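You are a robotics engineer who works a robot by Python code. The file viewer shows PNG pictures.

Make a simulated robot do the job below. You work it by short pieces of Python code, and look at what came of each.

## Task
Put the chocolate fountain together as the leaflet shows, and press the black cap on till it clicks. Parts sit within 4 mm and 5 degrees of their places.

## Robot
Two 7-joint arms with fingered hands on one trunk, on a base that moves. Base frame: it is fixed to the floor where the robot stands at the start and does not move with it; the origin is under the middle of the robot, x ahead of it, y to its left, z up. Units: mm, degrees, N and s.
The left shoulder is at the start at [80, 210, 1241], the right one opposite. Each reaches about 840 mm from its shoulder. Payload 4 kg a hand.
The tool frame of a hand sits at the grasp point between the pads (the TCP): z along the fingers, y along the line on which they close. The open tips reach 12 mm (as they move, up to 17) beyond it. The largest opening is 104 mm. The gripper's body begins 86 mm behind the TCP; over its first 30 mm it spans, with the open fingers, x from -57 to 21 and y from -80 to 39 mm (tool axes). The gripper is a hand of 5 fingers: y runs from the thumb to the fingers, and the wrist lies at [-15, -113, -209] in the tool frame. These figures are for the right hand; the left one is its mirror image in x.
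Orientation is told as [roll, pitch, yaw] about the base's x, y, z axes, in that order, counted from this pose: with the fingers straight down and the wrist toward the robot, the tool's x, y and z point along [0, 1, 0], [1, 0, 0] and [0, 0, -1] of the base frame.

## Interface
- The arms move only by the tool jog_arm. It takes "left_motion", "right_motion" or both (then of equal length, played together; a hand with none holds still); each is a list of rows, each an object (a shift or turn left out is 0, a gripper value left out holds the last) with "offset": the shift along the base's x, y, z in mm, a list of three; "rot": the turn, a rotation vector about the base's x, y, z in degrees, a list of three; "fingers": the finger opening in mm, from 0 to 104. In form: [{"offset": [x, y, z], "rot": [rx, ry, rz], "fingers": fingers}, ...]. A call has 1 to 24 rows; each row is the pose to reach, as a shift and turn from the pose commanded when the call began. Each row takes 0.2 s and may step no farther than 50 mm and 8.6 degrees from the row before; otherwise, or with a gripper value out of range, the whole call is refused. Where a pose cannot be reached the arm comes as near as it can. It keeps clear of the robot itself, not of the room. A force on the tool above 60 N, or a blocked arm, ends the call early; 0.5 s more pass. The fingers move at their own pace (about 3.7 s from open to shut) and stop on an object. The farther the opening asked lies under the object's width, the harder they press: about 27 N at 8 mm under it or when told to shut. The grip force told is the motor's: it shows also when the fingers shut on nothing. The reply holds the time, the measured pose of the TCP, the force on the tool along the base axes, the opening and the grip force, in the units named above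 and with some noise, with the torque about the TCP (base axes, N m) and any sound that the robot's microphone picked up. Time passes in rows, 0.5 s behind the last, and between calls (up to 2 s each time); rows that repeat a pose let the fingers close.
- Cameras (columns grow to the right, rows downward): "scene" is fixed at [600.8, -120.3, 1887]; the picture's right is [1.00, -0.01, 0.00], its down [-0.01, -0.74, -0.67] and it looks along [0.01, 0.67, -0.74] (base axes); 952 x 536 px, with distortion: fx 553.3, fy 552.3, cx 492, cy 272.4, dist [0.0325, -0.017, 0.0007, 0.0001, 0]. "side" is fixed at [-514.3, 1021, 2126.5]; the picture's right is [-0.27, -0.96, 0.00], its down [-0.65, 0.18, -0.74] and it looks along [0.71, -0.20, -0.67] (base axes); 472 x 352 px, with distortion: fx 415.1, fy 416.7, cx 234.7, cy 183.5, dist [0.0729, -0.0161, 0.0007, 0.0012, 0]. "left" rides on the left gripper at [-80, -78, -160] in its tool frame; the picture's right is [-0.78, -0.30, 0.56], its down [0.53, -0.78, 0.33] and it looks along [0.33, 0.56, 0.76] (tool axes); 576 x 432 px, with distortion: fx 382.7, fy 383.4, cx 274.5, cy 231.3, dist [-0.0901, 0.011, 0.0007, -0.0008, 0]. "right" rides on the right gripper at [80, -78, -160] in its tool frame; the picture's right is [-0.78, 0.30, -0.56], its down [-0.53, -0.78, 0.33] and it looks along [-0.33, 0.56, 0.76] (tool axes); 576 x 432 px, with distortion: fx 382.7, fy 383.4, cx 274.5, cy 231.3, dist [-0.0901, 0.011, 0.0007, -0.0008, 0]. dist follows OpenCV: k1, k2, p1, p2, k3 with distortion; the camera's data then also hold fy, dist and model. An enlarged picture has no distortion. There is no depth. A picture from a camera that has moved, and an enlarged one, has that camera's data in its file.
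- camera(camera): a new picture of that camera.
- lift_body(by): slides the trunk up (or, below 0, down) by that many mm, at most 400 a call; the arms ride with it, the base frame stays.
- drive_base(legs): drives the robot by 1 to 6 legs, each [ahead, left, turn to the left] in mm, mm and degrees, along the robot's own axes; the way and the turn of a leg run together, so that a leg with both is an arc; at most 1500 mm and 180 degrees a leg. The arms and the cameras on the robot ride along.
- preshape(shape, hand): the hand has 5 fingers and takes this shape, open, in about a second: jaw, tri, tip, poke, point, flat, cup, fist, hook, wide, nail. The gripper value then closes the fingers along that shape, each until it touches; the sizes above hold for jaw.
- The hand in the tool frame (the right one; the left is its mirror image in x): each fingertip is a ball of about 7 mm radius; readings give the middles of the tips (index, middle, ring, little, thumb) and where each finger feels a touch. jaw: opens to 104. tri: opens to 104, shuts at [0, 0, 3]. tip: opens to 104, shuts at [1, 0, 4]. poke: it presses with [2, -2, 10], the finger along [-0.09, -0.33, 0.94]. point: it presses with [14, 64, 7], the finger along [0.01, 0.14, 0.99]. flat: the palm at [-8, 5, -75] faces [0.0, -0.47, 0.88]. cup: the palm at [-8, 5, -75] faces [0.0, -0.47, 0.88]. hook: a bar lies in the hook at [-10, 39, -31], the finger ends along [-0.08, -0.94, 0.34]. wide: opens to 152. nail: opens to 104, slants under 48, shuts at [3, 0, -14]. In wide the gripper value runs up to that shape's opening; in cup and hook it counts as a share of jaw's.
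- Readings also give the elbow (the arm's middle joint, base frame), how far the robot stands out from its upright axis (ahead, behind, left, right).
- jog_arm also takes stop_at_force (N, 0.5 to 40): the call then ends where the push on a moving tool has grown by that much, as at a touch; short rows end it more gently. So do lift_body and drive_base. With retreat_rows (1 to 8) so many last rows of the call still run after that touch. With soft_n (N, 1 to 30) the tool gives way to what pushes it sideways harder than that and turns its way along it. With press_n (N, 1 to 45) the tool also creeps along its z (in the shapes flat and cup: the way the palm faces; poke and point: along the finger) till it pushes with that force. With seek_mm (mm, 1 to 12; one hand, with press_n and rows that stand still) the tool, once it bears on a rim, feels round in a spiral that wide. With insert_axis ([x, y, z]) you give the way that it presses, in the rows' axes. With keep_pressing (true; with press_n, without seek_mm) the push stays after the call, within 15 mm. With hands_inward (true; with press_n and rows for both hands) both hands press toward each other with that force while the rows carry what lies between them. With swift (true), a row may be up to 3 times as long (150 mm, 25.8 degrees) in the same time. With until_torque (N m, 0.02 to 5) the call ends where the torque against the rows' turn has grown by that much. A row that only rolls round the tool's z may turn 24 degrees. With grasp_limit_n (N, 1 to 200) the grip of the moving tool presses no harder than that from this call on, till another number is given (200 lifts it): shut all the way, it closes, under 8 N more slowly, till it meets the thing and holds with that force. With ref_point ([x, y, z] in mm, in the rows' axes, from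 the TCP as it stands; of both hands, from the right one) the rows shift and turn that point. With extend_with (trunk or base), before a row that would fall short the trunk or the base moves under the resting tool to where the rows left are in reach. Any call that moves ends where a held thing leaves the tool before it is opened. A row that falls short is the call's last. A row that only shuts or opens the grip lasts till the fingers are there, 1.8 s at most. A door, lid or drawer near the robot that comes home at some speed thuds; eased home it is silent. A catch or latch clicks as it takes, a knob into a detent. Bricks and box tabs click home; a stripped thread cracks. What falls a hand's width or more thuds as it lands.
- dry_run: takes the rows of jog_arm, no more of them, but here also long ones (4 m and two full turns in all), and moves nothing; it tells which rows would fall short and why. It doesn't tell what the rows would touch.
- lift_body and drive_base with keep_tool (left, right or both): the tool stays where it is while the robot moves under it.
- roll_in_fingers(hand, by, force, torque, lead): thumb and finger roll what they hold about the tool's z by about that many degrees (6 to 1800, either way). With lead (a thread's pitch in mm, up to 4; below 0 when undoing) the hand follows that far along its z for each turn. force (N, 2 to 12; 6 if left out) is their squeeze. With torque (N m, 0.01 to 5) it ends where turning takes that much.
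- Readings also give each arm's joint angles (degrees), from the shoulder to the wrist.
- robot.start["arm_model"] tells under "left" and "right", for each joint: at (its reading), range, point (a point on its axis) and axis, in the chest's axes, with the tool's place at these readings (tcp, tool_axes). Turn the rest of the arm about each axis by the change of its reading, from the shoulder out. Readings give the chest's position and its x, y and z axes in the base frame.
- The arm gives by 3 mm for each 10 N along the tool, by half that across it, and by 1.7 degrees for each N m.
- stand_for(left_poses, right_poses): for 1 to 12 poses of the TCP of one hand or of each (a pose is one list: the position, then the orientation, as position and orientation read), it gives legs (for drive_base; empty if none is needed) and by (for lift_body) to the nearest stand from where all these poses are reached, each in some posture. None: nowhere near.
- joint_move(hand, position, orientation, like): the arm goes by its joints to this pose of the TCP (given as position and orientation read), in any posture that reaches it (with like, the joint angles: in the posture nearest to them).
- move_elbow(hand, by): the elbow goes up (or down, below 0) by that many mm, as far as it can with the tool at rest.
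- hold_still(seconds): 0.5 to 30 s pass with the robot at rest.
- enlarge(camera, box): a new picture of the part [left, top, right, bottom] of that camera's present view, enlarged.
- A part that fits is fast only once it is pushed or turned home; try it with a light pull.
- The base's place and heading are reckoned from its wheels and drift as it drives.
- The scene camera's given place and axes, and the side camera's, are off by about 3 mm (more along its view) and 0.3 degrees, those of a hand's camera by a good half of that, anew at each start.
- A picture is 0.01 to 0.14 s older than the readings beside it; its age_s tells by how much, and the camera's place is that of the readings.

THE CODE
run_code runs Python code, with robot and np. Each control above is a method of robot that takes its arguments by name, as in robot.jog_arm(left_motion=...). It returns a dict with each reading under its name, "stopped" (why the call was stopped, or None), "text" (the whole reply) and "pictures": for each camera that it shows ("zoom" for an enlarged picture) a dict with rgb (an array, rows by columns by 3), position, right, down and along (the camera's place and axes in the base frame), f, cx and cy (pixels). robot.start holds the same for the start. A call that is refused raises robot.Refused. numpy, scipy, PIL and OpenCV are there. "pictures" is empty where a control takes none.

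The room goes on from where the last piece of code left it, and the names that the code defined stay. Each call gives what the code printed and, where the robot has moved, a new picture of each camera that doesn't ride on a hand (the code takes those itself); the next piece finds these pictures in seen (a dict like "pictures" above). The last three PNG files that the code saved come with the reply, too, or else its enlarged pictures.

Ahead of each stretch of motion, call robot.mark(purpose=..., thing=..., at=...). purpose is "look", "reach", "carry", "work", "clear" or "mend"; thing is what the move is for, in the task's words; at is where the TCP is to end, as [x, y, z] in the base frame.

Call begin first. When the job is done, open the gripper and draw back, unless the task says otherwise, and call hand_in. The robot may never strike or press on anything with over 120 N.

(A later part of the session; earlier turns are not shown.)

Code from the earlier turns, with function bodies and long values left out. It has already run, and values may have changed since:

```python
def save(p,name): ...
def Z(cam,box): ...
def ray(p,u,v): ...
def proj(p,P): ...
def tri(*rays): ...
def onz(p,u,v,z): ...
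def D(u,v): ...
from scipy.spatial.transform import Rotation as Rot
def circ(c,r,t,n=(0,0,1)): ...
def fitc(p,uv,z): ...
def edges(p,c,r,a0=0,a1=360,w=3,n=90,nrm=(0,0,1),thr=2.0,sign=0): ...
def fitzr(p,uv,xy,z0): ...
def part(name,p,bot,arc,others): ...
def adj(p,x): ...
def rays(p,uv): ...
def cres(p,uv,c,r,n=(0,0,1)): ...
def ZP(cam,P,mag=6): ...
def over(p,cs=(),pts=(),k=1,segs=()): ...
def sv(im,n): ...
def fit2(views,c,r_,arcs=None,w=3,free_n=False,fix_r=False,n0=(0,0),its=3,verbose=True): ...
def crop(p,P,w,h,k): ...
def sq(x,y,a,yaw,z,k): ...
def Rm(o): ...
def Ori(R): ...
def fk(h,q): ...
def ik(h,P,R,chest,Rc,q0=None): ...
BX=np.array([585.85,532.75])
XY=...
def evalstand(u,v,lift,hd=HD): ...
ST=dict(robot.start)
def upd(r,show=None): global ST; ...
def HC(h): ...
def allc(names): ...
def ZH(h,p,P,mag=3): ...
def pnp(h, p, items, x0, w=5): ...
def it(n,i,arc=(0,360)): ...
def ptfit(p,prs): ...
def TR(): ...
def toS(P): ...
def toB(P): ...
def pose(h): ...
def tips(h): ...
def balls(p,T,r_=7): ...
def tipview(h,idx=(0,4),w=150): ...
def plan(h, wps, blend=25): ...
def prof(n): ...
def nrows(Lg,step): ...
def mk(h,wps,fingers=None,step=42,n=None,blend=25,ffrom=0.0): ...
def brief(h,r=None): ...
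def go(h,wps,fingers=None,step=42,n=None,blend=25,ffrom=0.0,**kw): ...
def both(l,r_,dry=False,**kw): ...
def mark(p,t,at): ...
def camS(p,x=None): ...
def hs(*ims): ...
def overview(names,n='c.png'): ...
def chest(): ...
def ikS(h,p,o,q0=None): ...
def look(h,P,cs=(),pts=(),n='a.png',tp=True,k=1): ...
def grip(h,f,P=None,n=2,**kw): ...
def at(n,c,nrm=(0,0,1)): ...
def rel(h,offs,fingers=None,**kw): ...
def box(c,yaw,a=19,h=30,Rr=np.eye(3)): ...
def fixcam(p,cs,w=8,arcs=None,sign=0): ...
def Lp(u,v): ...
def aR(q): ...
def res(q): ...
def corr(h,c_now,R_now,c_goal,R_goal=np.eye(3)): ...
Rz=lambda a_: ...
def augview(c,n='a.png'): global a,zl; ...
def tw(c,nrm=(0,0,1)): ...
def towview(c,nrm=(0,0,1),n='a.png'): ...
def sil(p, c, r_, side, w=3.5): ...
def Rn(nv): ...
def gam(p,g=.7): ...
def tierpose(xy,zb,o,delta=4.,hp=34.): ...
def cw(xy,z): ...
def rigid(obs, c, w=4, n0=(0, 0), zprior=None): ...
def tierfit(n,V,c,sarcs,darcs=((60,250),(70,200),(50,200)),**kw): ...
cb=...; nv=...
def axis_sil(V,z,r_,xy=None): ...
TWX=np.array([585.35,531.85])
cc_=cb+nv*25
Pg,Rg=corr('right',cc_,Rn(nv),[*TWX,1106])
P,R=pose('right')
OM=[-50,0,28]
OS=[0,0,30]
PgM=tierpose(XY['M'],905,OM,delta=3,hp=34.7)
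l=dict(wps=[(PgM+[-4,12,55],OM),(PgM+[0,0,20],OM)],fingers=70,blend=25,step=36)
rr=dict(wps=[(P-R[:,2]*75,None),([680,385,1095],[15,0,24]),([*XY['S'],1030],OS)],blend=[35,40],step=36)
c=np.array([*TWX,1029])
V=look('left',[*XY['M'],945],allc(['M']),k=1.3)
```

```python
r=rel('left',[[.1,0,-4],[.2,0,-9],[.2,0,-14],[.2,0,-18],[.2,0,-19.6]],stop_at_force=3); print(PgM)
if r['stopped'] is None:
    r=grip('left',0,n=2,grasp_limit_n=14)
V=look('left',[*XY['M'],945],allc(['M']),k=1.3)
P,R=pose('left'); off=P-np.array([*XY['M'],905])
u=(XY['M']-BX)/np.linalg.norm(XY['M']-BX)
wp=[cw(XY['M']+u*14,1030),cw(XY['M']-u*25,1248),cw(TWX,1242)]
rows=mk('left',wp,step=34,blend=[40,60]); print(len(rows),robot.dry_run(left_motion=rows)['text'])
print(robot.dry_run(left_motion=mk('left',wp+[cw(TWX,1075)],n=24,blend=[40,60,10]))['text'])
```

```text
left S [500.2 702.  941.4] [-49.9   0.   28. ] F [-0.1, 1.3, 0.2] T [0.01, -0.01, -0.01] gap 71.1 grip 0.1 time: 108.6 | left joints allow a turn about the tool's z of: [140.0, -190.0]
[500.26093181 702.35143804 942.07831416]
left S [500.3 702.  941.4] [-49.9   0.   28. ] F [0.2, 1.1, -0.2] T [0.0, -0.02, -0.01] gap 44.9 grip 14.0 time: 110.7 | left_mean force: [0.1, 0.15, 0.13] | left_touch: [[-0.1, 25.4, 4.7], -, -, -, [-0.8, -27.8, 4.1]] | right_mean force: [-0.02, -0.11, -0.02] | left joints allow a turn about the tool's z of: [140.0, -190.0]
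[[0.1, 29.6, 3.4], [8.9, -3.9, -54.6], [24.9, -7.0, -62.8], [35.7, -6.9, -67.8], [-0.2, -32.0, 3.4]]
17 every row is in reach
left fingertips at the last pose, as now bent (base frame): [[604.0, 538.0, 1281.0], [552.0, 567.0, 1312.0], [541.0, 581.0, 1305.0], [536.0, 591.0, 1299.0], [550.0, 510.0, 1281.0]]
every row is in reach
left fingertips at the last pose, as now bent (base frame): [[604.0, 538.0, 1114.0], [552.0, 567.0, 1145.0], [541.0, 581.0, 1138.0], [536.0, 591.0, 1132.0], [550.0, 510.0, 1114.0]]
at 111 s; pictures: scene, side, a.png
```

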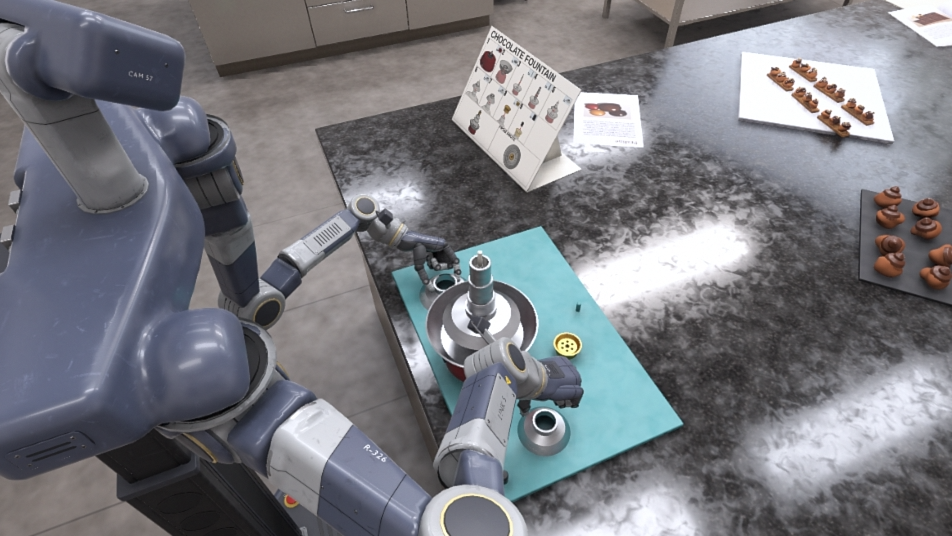

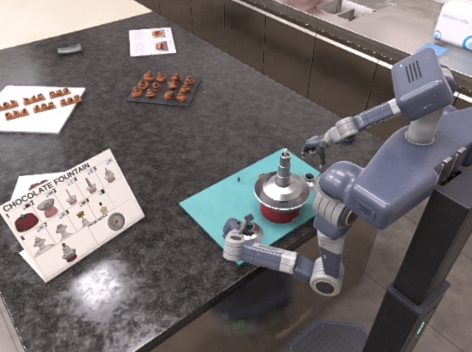

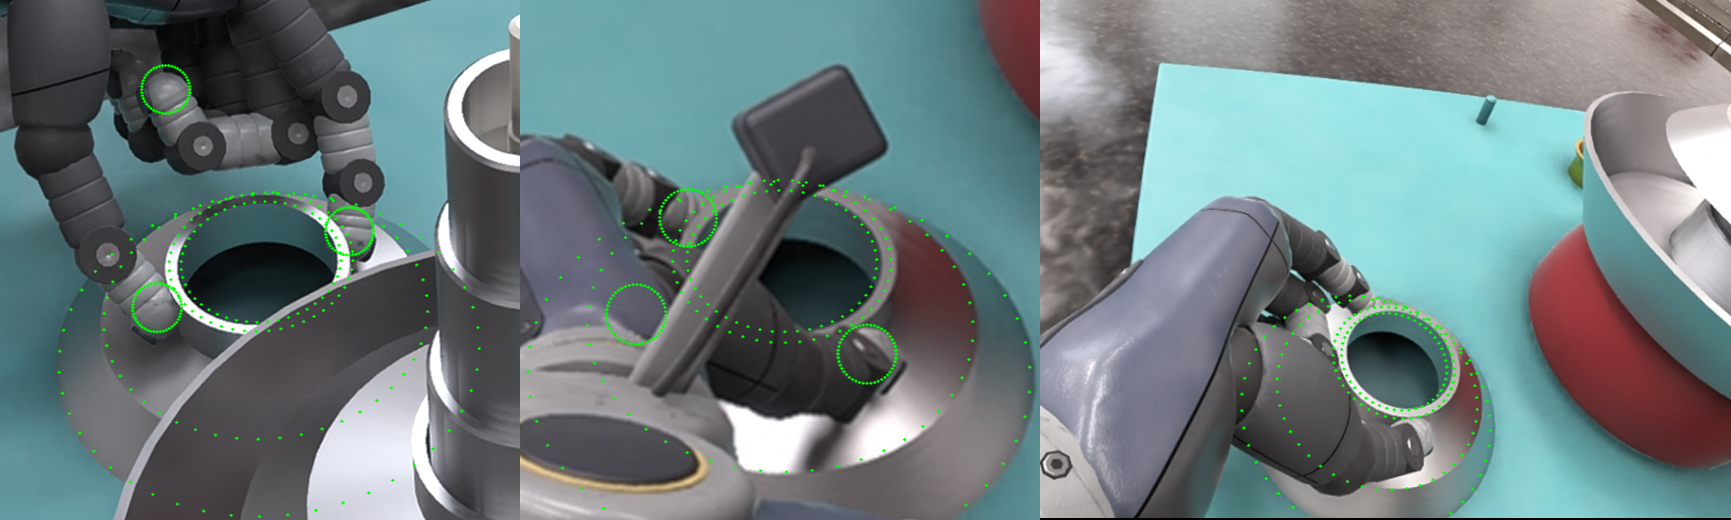

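```python
off=P-np.array([*(XY['M']+[-1,-.7]),905]); wp[-1]=cw(TWX,1242); rows=mk('left',wp,step=34,blend=[40,60])
mark('carry','middle tier down the tower',cw(TWX,1077)[0])
r=upd(robot.jog_arm(left_motion=rows+[rows[-1]])); brief('left',r); print(ST['left_elbow'],ST['left_joint angles'],ST['left_fingertips'])
c=np.array([*TWX,1242]); V=look('left',c+[0,0,25],at('M',c),tp=False,k=.9)
```

```text
left S [ 585.5  537.8 1279.7] [-49.9   0.2  28. ] F [0.1, 0.2, -0.4] T [-0.04, 0.0, -0.02] gap 44.8 grip 14.4 time: 114.7 | left_touch: [[0.4, 24.6, 5.0], -, -, -, [-0.2, -27.8, 3.9]] | left joints allow a turn about the tool's z of: [230.0, -100.0]
[257.9, 779.9, 1192.8] [38.8, 57.2, -53.2, 122.1, 52.5, -79.8, 80.6] [[0.8, 29.0, 3.7], [7.8, -1.9, -58.9], [25.2, -3.1, -64.6], [37.4, -6.6, -68.6], [1.0, -31.9, 2.7]]
at 115 s; pictures: scene, side, a.png
```

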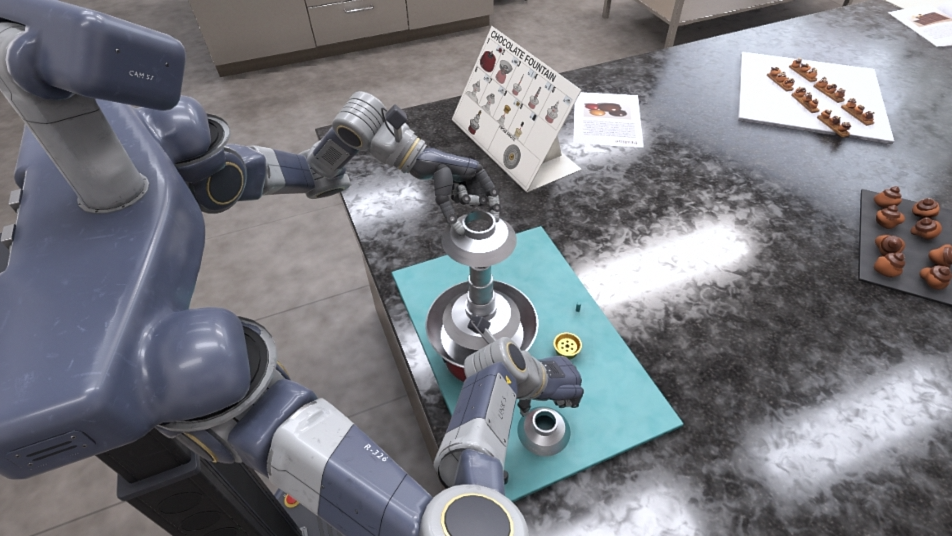

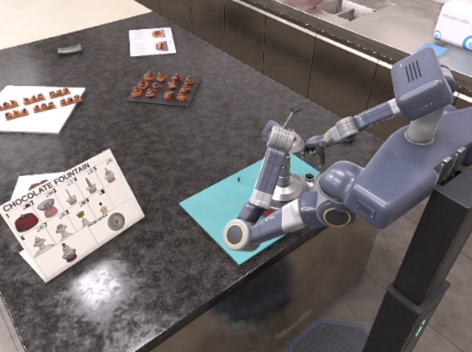

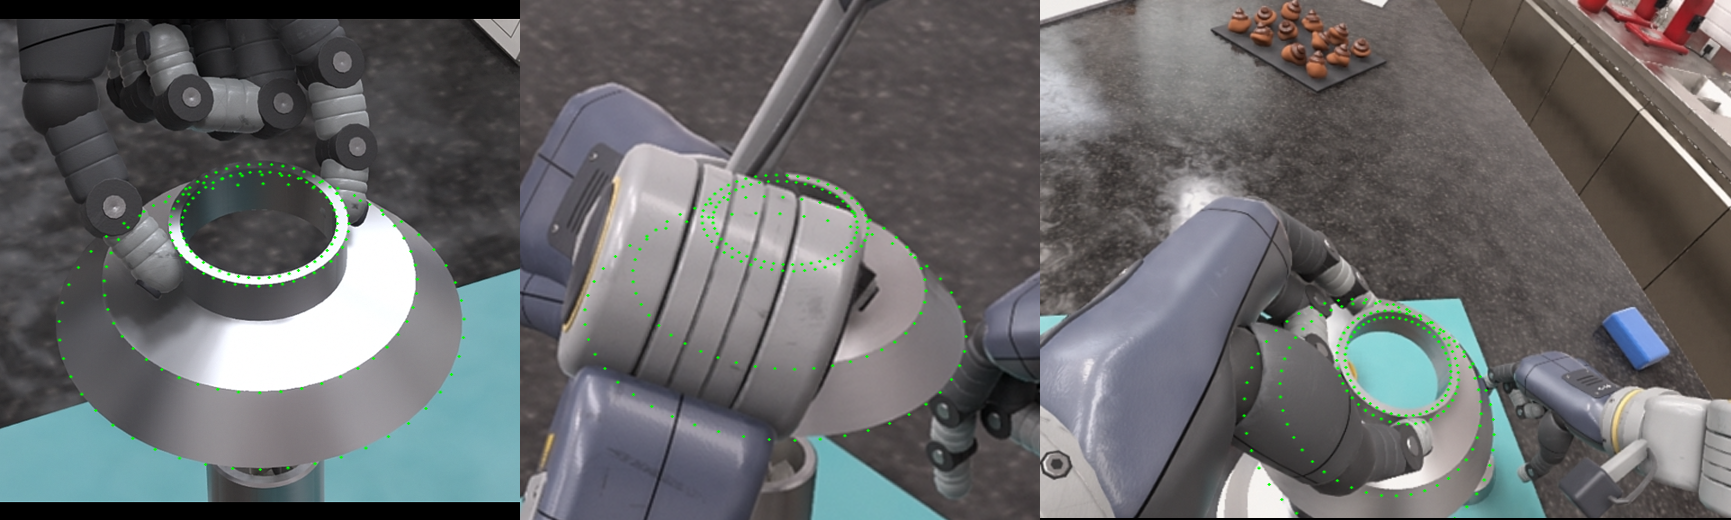

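```python
def Mobs(V): return [(V[0],0,62,(160,390)),(V[0],17,47.3,(190,390)),(V[0],40,26.5,(190,350)),(V[0],25,26.5,(230,340)),(V[1],0,62,(190,270)),(V[1],17,47.3,(200,280))]
cb,nv=rigid(Mobs(V),c); cc_=cb+nv*25; print(cc_)
assert np.linalg.norm(cc_[:2]-TWX)<3 and nv[2]>.997
Pg,Rg=corr('left',cc_,Rn(nv),[*TWX,1132+25])
r=go('left',[(Pg+[0,0,85],Rg),(Pg,Rg)],step=15,blend=10)
c=np.array([*TWX,1132]); V=look('left',c+[0,0,25],at('M',c),tp=False,k=.9)
cb,nv=rigid(Mobs(V),c); cc_=cb+nv*25; print(cc_)
print(sil(V[0],[*TWX,1182],19,-1,2),sil(V[0],[*TWX,1182],19,1,2))
E=edges(V[0],[*TWX,1187.4],14.85,180,360); print(fitc(V[0],E,1187.4))
```

```text
pose [ 584.66  532.45 1242.98] lean [ 0.54 -0.78] [(38, 0.22), (39, 0.1), (40, 0.13), (40, 0.1), (40, 0.25), (40, 0.55)]
[ 584.8982459   532.10554903 1267.98043185]
left S [ 584.6  536.9 1168.2] [-51.    0.1  28.2] F [-0.2, 0.0, -2.2] T [0.01, 0.01, 0.0] gap 44.3 grip 13.7 time: 117.0 | left_touch: [[-0.4, 24.2, 5.7], -, -, -, [-0.1, -27.0, 3.2]] | left joints allow a turn about the tool's z of: [220.0, -110.0]
pose [ 584.85  530.69 1131.61] lean [-0.21 -0.1 ] [(40, 0.27), (34, 0.12), (40, 0.12), (40, 0.12), (39, 0.28), (39, 0.46)]
[ 584.75640422  530.64711122 1156.60997033]
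(-17.9, 131.9, array([ 1.  ,  0.02, -0.  ])) (17.8, 65.8, array([ 1.  ,  0.02, -0.  ]))
(array([585.25091902, 531.81029879,  14.90957275]), np.float64(0.054353096264753126))
at 117 s; pictures: scene, side, a.png
```

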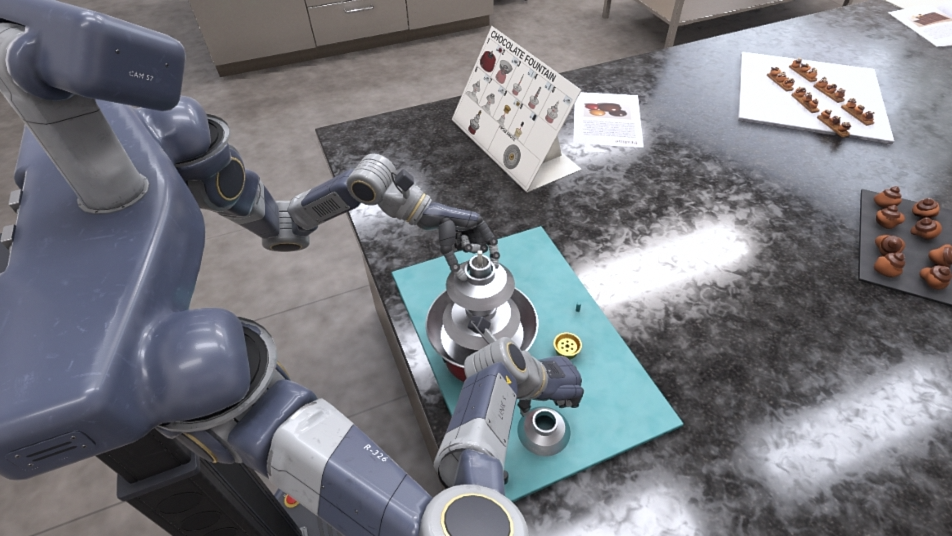

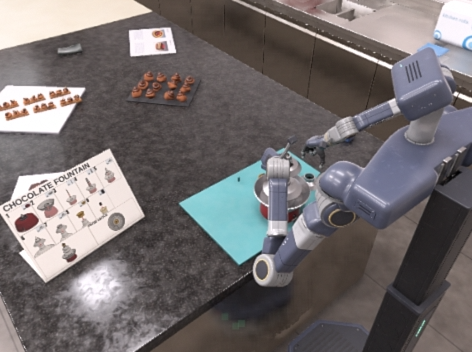

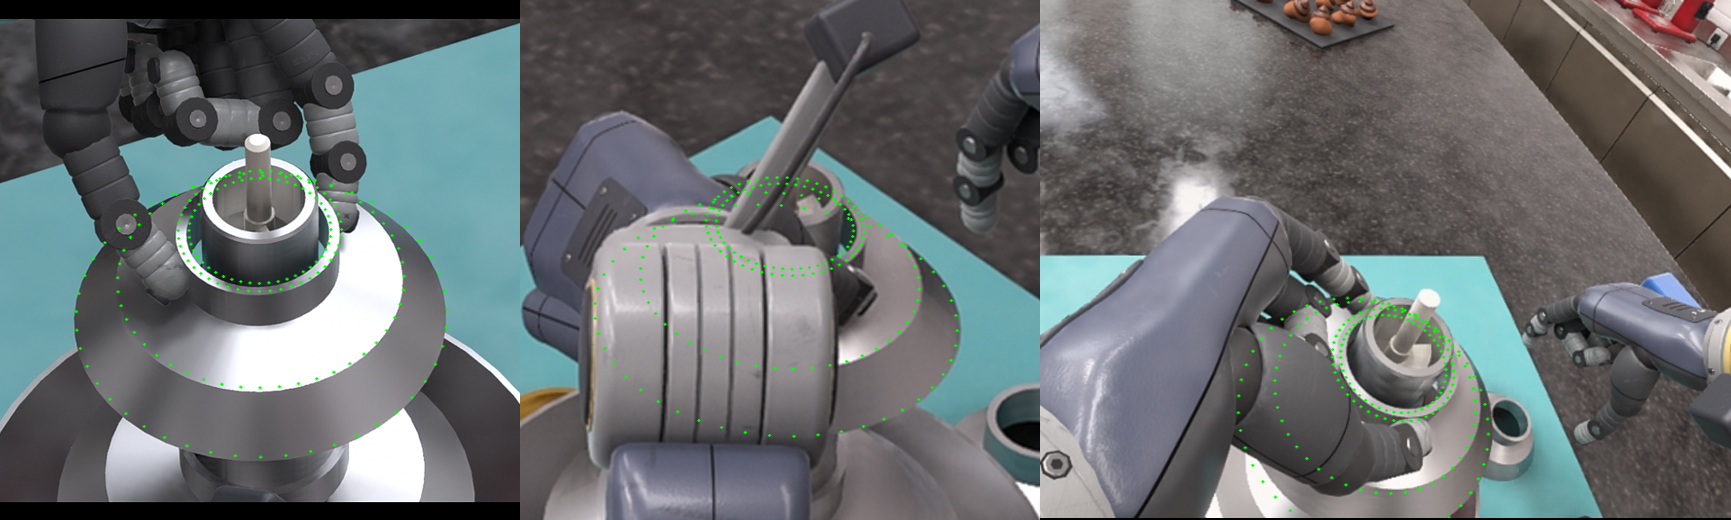

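```python
d=np.array([585.28,531.8])-cc_[:2]; z0=pose('left')[0][2]
r=rel('left',[[*(d*.6),-1.5],[*d,-4]]+[[*d,-z] for z in (7,10,13,17,22,27,32,37,42,47,51,54,56,58,60)],stop_at_force=3.5)
c=np.array([*TWX,cb[2]+pose('left')[0][2]-z0]); print(c); V=look('left',c+[0,0,25],at('M',c),tp=False,k=.9)
cb2,nv2=rigid(Mobs(V),c)
```

```text
left S [ 585.3  538.9 1114.4] [-50.9   0.   28. ] F [1.1, -0.6, 0.1] T [0.01, -0.02, -0.02] gap 44.3 grip 13.6 time: 120.8 | left_touch: [[0.0, 25.8, 5.5], -, -, -, [-0.3, -27.2, 3.5]] | left joints allow a turn about the tool's z of: [210.0, -120.0] | stopped in row 17 (left hand): the force on the tool changed by as much as was asked; the commanded pose now lies on the row's line, as far along as the tool got
[ 585.35        531.85       1077.81017704]
pose [ 586.32  532.5  1077.39] lean [0.07 0.12] [(29, 0.37), (40, 0.12), (40, 0.12), (40, 0.11), (39, 0.13), (38, 0.22)]
at 121 s; pictures: scene, side, a.png
```

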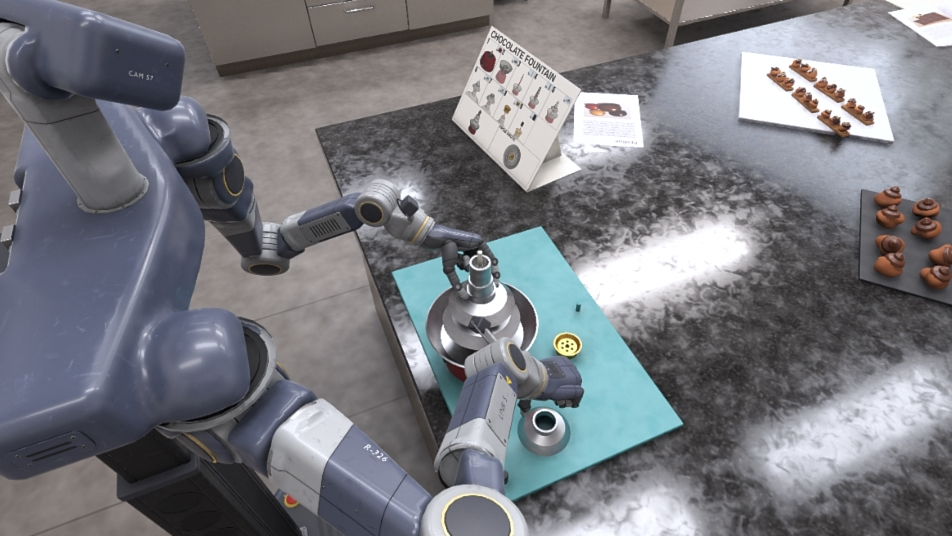

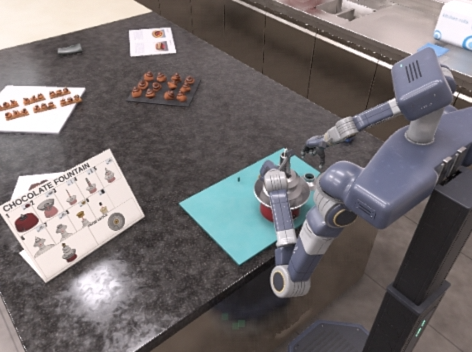

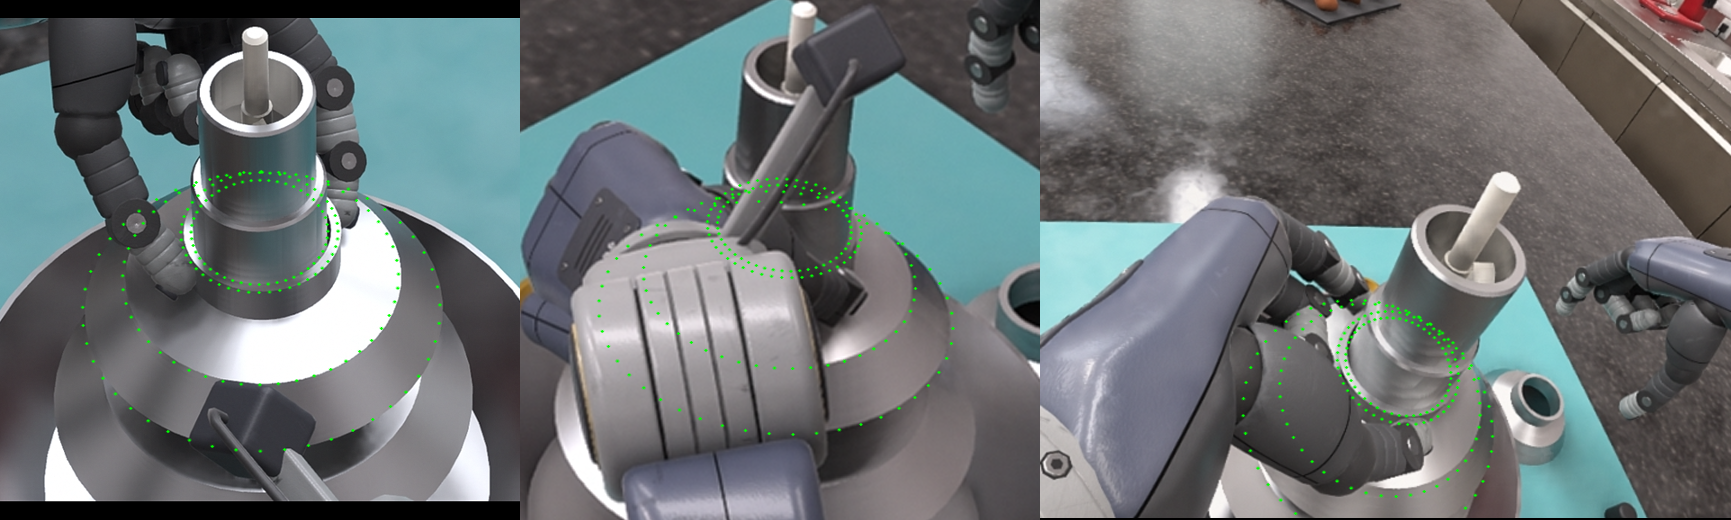

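```python
P,R=pose('left'); LW=[520,720,1200]
mark('clear','middle tier',LW)
r=rel('left',[[0,0,0]],fingers=70,grasp_limit_n=200)
upd(robot.preshape(shape='tri',hand='right'))
l=dict(wps=[(P-R[:,2]*80,None),(LW,[-60,0,0])],blend=35,step=36)
rr=dict(wps=[([*XY['S'],965],OS)],fingers=62,step=36)
n=max(len(mk('left',**l)),len(mk('right',**rr))); t=robot.dry_run(left_motion=mk('left',n=n,**l),right_motion=mk('right',n=n,**rr))['text']; print(t)
if t.startswith('every'):
    mark('reach','small tier',[*XY['S'],944])
    both(l,rr); print(ST['left_elbow'],ST['right_elbow'],ST['right_joint angles'],ST['right_fingertips'])
    V=look('right',[*XY['S'],945],allc(['S']),k=1.3)
    sv(over(camS(HC('left')),[([*TWX,1187.4],14.85)],k=2),'b.png')
```

```text
left S [ 585.1  539.1 1112.6] [-50.9   0.   28.1] F [-0.2, 0.1, 0.6] T [0.05, -0.02, -0.01] gap 72.8 grip 0.0 time: 123.0 | left_mean force: [0.14, 0.0, 0.08] | right_mean force: [-0.13, 0.13, -0.12] | left joints allow a turn about the tool's z of: [210.0, -120.0]
every row is in reach
left fingertips at the last pose, as now bent (base frame): [[557.0, 707.0, 1203.0], [511.0, 756.0, 1222.0], [509.0, 771.0, 1211.0], [508.0, 782.0, 1205.0], [471.0, 708.0, 1203.0]]
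right fingertips at the last pose, as now bent (base frame): [[743.0, 383.0, 966.0], [749.0, 367.0, 965.0], [702.0, 322.0, 1024.0], [707.0, 312.0, 1031.0], [645.0, 318.0, 967.0]]
left S [ 519.5  718.8 1201.4] [-60.2  -0.1  -0.1] F [0.1, -0.2, -0.1] T [-0.02, 0.0, 0.0] gap 72.8 grip 0.0 
right S [702.1 358.7 965.5] [ 0.1  0.1 29.8] F [0.0, 0.2, 0.2] T [-0.03, -0.02, 0.0] gap 61.1 grip 0.1 time: 126.9 | left joints allow a turn about the tool's z of: [70.0, -140.0] | right joints allow a turn about the tool's z of: [140.0, -40.0]
[151.2, 787.0, 1171.0] [569.9, 11.8, 1316.5] [51.1, 79.1, -121.9, 99.8, 29.9, -43.6, 76.4] [[8.4, 37.5, 4.1], [-9.1, 37.8, 3.5], [-25.7, -6.7, -54.8], [-36.2, -7.8, -60.8], [0.0, -38.9, 2.6]]
at 127 s; pictures: scene, side, a.png, b.png
```

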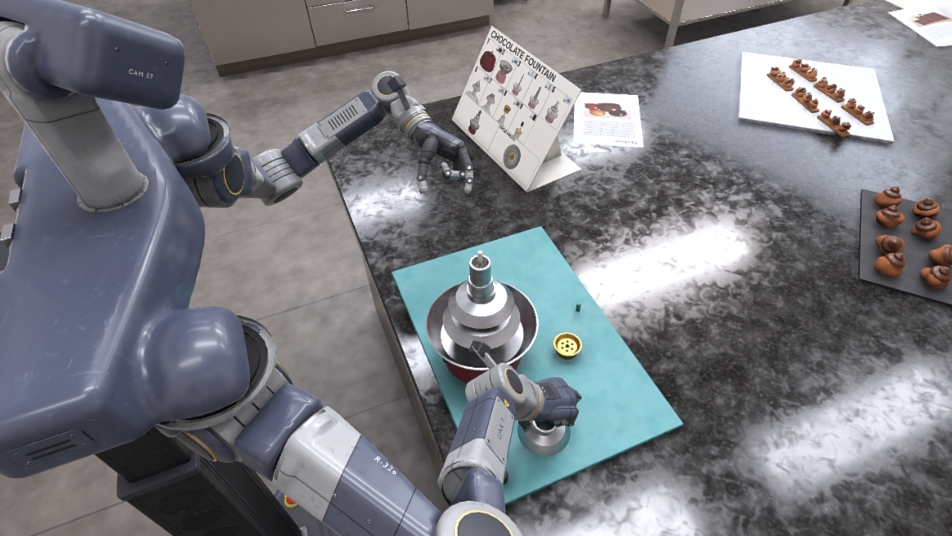

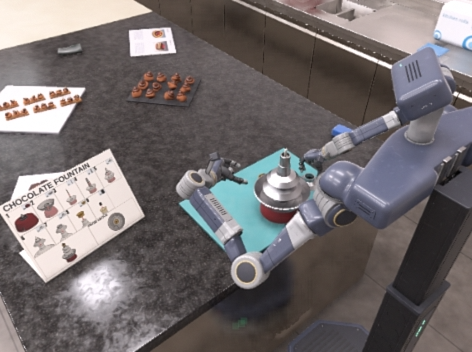

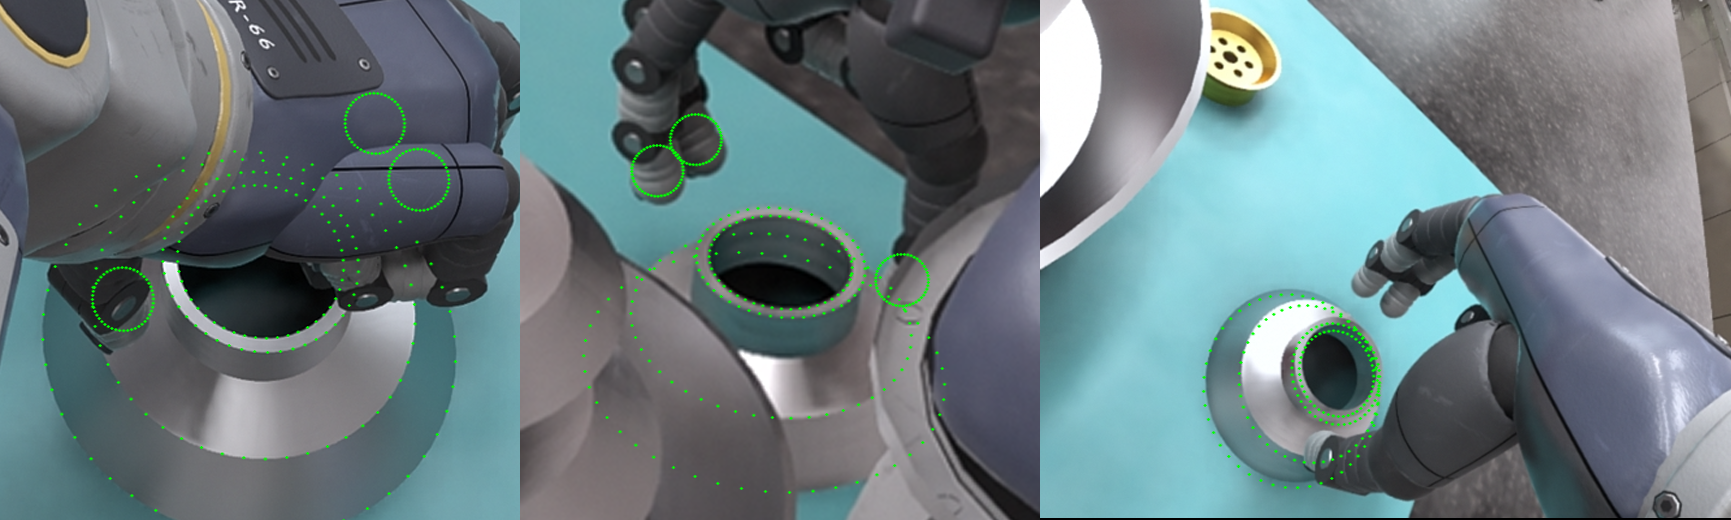

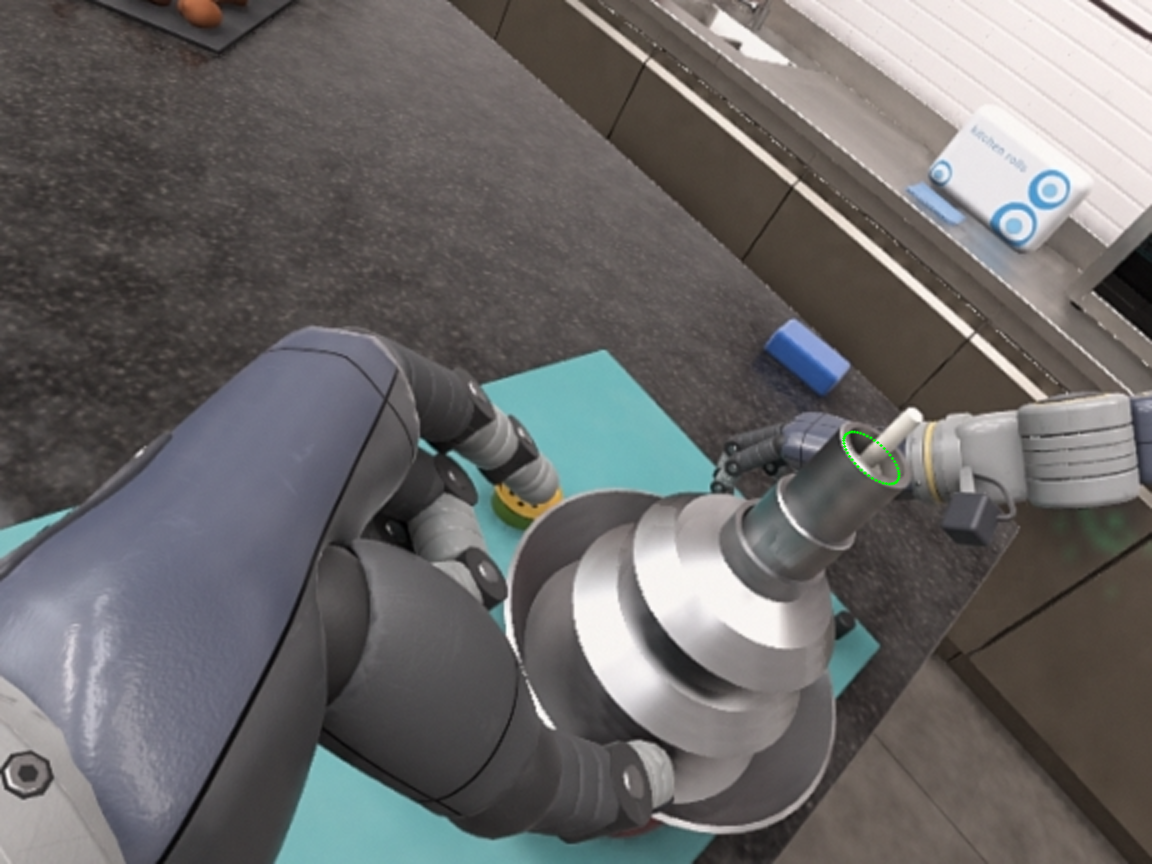

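```python
r=rel('right',[[.1,-.1,-4],[.3,-.3,-9],[.3,-.3,-14],[.3,-.3,-19],[.3,-.3,-21.7]],stop_at_force=3)
if r['stopped'] is None:
    r=grip('right',0,n=2,grasp_limit_n=14)
V=look('right',[*XY['S'],945],allc(['S']),k=1.3)
P,R=pose('right'); off=P-np.array([*XY['S'],905])
u=(XY['S']-BX)/np.linalg.norm(XY['S']-BX)
wp=[cw(XY['S'],1030),cw(XY['S']-u*65,1245),cw(TWX,1238),cw(TWX,1190)]
rows=mk('right',wp,step=34,blend=[40,60,14]); print(len(rows),robot.dry_run(right_motion=rows)['text'])
```

```text
right S [702.4 357.6 944.4] [ 0.1  0.1 29.8] F [-0.3, 0.3, 0.4] T [-0.03, 0.0, 0.0] gap 61.1 grip 0.0 time: 128.3 | right joints allow a turn about the tool's z of: [150.0, -40.0]
right S [702.4 357.7 944.6] [ 0.1  0.  29.7] F [-0.2, 0.4, 0.2] T [0.01, 0.0, -0.06] gap 36.6 grip 11.5 time: 130.2 | left_mean force: [0.14, -0.05, -0.1] | right_mean force: [-0.16, 0.07, -0.03] | right_touch: [[7.5, 21.9, 4.5], [-7.0, 20.6, 3.9], -, -, [-0.6, -23.5, 3.1]] | right joints allow a turn about the tool's z of: [150.0, -40.0]
[[8.6, 24.4, 4.9], [-9.0, 25.1, 4.1], [-23.8, -7.1, -62.1], [-36.1, -8.6, -66.7], [0.2, -29.1, 2.7]]
18 every row is in reach
right fingertips at the last pose, as now bent (base frame): [[597.0, 542.0, 1229.0], [606.0, 526.0, 1229.0], [586.0, 497.0, 1295.0], [591.0, 487.0, 1300.0], [555.0, 507.0, 1230.0]]
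at 130 s; pictures: scene, side, a.png
```

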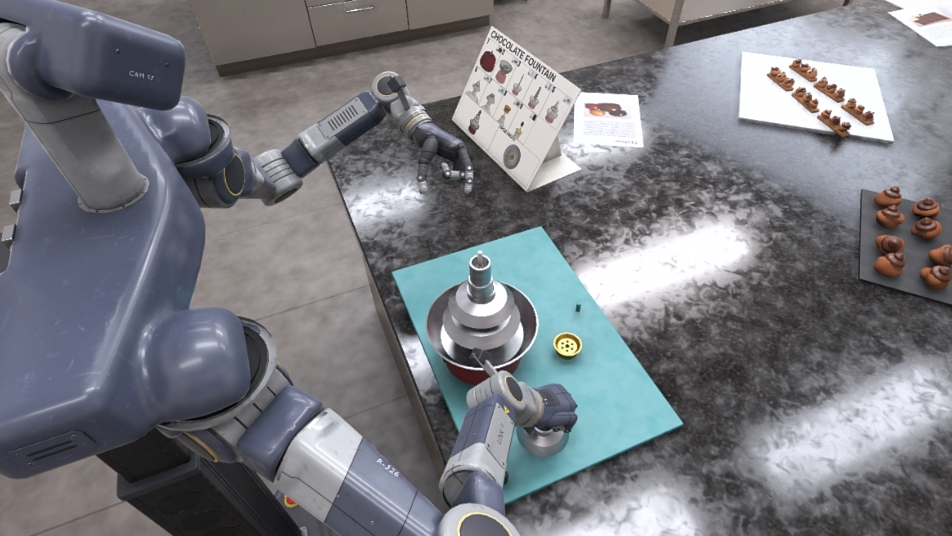

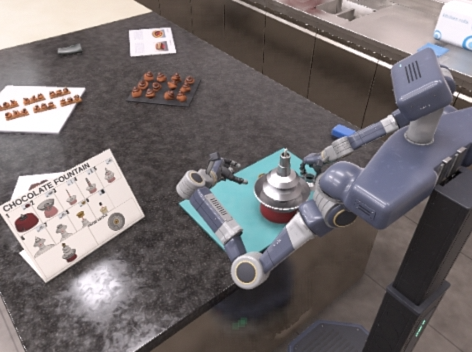

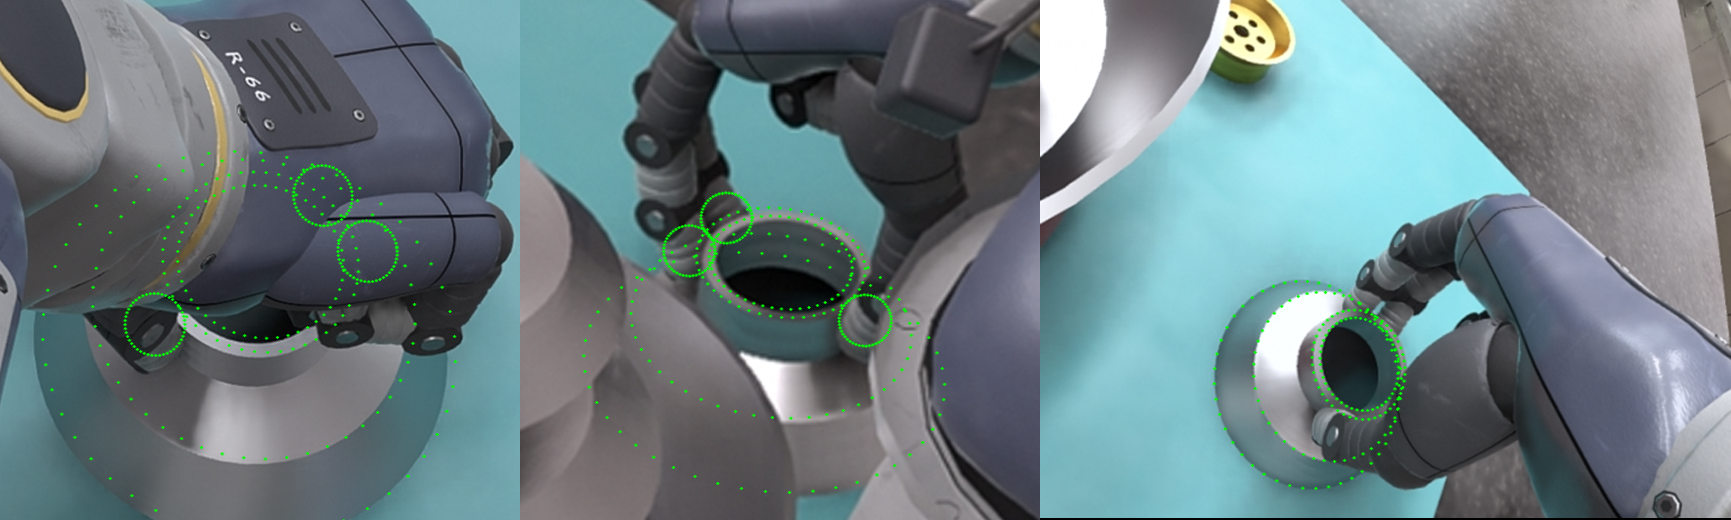

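```python
t=np.array([*TWX,1187.5]); Vt=[ZP('scene',t),ZP('side',t)]; x=fit2(Vt,t,14.85,w=4,fix_r=True); print(axis_sil(Vt,1165,19))
TWX=x[:2]+[0,.2]
off=P-np.array([*(XY['S']+[-1.8,-1.2]),905])
wp=[cw(XY['S'],1030),cw(XY['S']-u*65,1245),cw(TWX,1240),cw(TWX,1177)]
rows=mk('right',wp,step=34,blend=[40,60,16])
mark('carry','small tier down the tower',cw(TWX,1123)[0])
r=upd(robot.jog_arm(right_motion=rows+[rows[-1]])); brief('right',r); print(ST['right_elbow'],ST['right_joint angles'],ST['right_fingertips'])
c=np.array([*TWX,1177]); V=look('right',c+[0,0,25],at('S',c),tp=False,k=1.1)
```

```text
[ 585.43  531.7  1187.61   14.85] tilt [ 0. -0.] [55, 52] res 0.22
  r 19.0 104.5 81.7  r 18.95 76.6 84.6[585.39601907 532.04904635]
right S [ 586.2  533.2 1215.6] [ 0.1 -0.  29.6] F [-0.9, 0.0, -0.7] T [0.02, 0.0, 0.0] gap 37.2 grip 13.4 time: 135.1 | right_touch: [[7.1, 21.3, 4.3], [-6.9, 21.4, 4.5], -, -, [0.1, -22.9, 3.4]] | right joints allow a turn about the tool's z of: [90.0, -180.0]
[614.1, 178.3, 1412.2] [16.6, 99.7, -82.9, 104.2, 64.5, -88.6, 81.0] [[8.6, 24.4, 4.9], [-9.0, 25.1, 4.1], [-25.4, -4.4, -64.7], [-37.5, -6.2, -69.8], [-0.2, -27.6, 2.9]]
at 135 s; pictures: scene, side, a.png
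```

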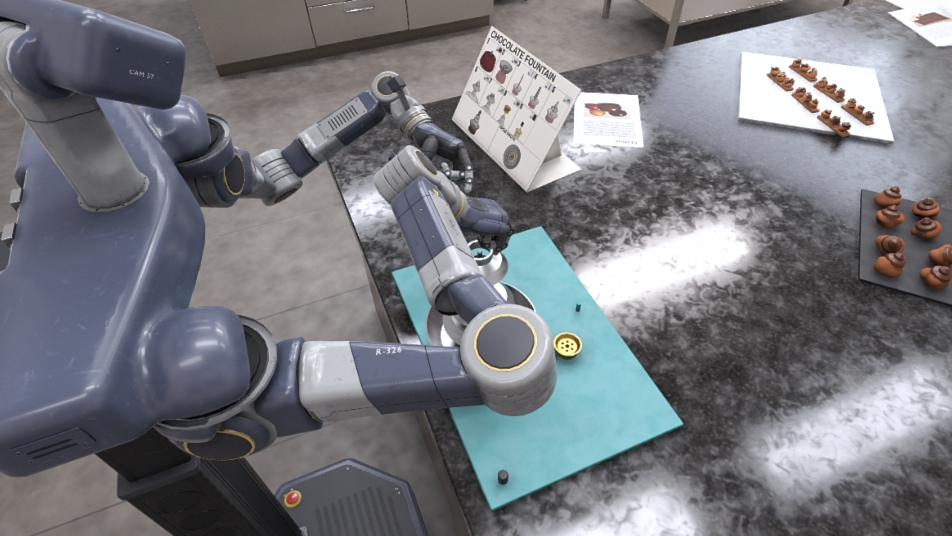

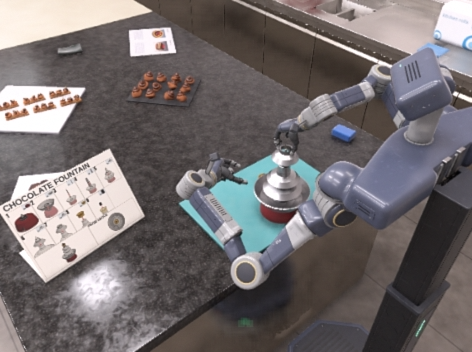

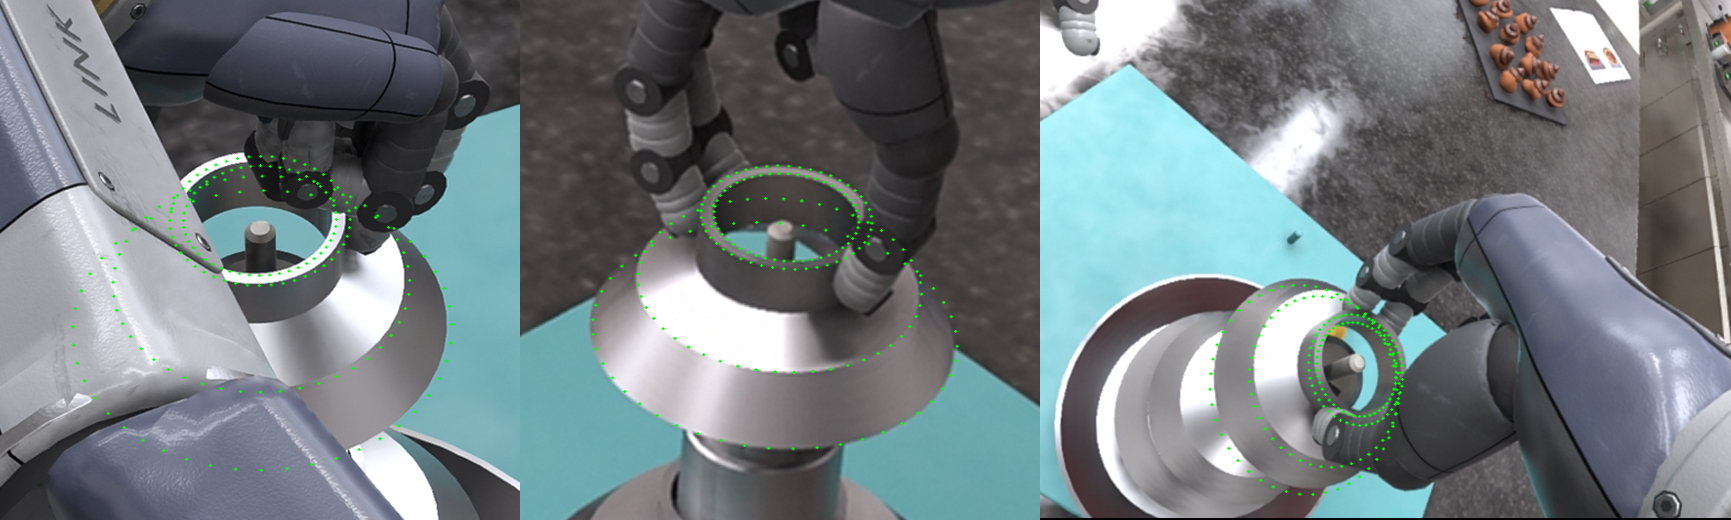

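```python
def Sobs(V): return [(V[0],0,50,(-50,30)),(V[0],17.1,38.6,(-70,20)),(V[0],40,19.55,(260,350)),(V[0],40,23.05,(260,335)),(V[1],0,50,(60,250)),(V[1],17.1,38.6,(60,240)),(V[1],25,23.05,(80,175))]
cb,nv=rigid(Sobs(V),c,w=5); cc_=cb+nv*25; print(cc_)
d=TWX-cc_[:2]; assert np.linalg.norm(d)<3 and nv[2]>.9994
Pg,Rg=corr('right',cc_,Rn(nv),[*TWX,cc_[2]]); P,R=pose('right'); rv=[float(v) for v in np.degrees(Rot.from_matrix(Rg@R.T).as_rotvec())]; d=(Pg-P)[:2]; z0=P[2]
def relr(h,offs,rv,**kw):
    r=upd(robot.jog_arm(**{h+'_motion':[{'offset':[float(v) for v in o],'rot':rv} for o in offs]},**kw)); brief(h,r); return r
r=relr('right',[[*(d*.6),-1.5],[*d,-4]]+[[*d,-z] for z in (7,10,13,16,20,25,30,35,40,45,49,52,54,56,58,60)],rv,stop_at_force=3.5)
c=np.array([*TWX,cb[2]+pose('right')[0][2]-z0]); print(c); V=look('right',c+[0,0,25],at('S',c),tp=False,k=1.1)
cb2,nv2=rigid(Sobs(V),c)
```

```text
pose [ 584.02  533.23 1177.68] lean [ 0.45 -1.23] [(40, 0.22), (36, 0.2), (40, 0.09), (40, 0.08), (40, 0.21), (36, 0.26), (40, 0.25)]
[ 584.21573264  532.69892869 1202.67693514]
right S [ 589.7  532.1 1161.8] [-1.2  0.2 30.2] F [-0.7, 0.0, -0.1] T [0.01, 0.03, 0.02] gap 37.4 grip 14.0 time: 139.1 | right_touch: [[6.2, 20.4, 4.0], [-7.2, 21.0, 3.9], -, -, [0.7, -23.0, 3.0]] | right joints allow a turn about the tool's z of: [120.0, -210.0] | stopped in row 18 (right hand): the force on the tool changed by as much as was asked; the commanded pose now lies on the row's line, as far along as the tool got
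[ 585.4280487   531.90045308 1123.8834267 ]
pose [ 586.59  531.24 1123.69] lean [ 0.4  -0.36] [(39, 0.33), (36, 0.17), (39, 0.38), (37, 0.19), (40, 0.2), (36, 0.23), (40, 0.2)]
at 139 s; pictures: scene, side, a.png
```

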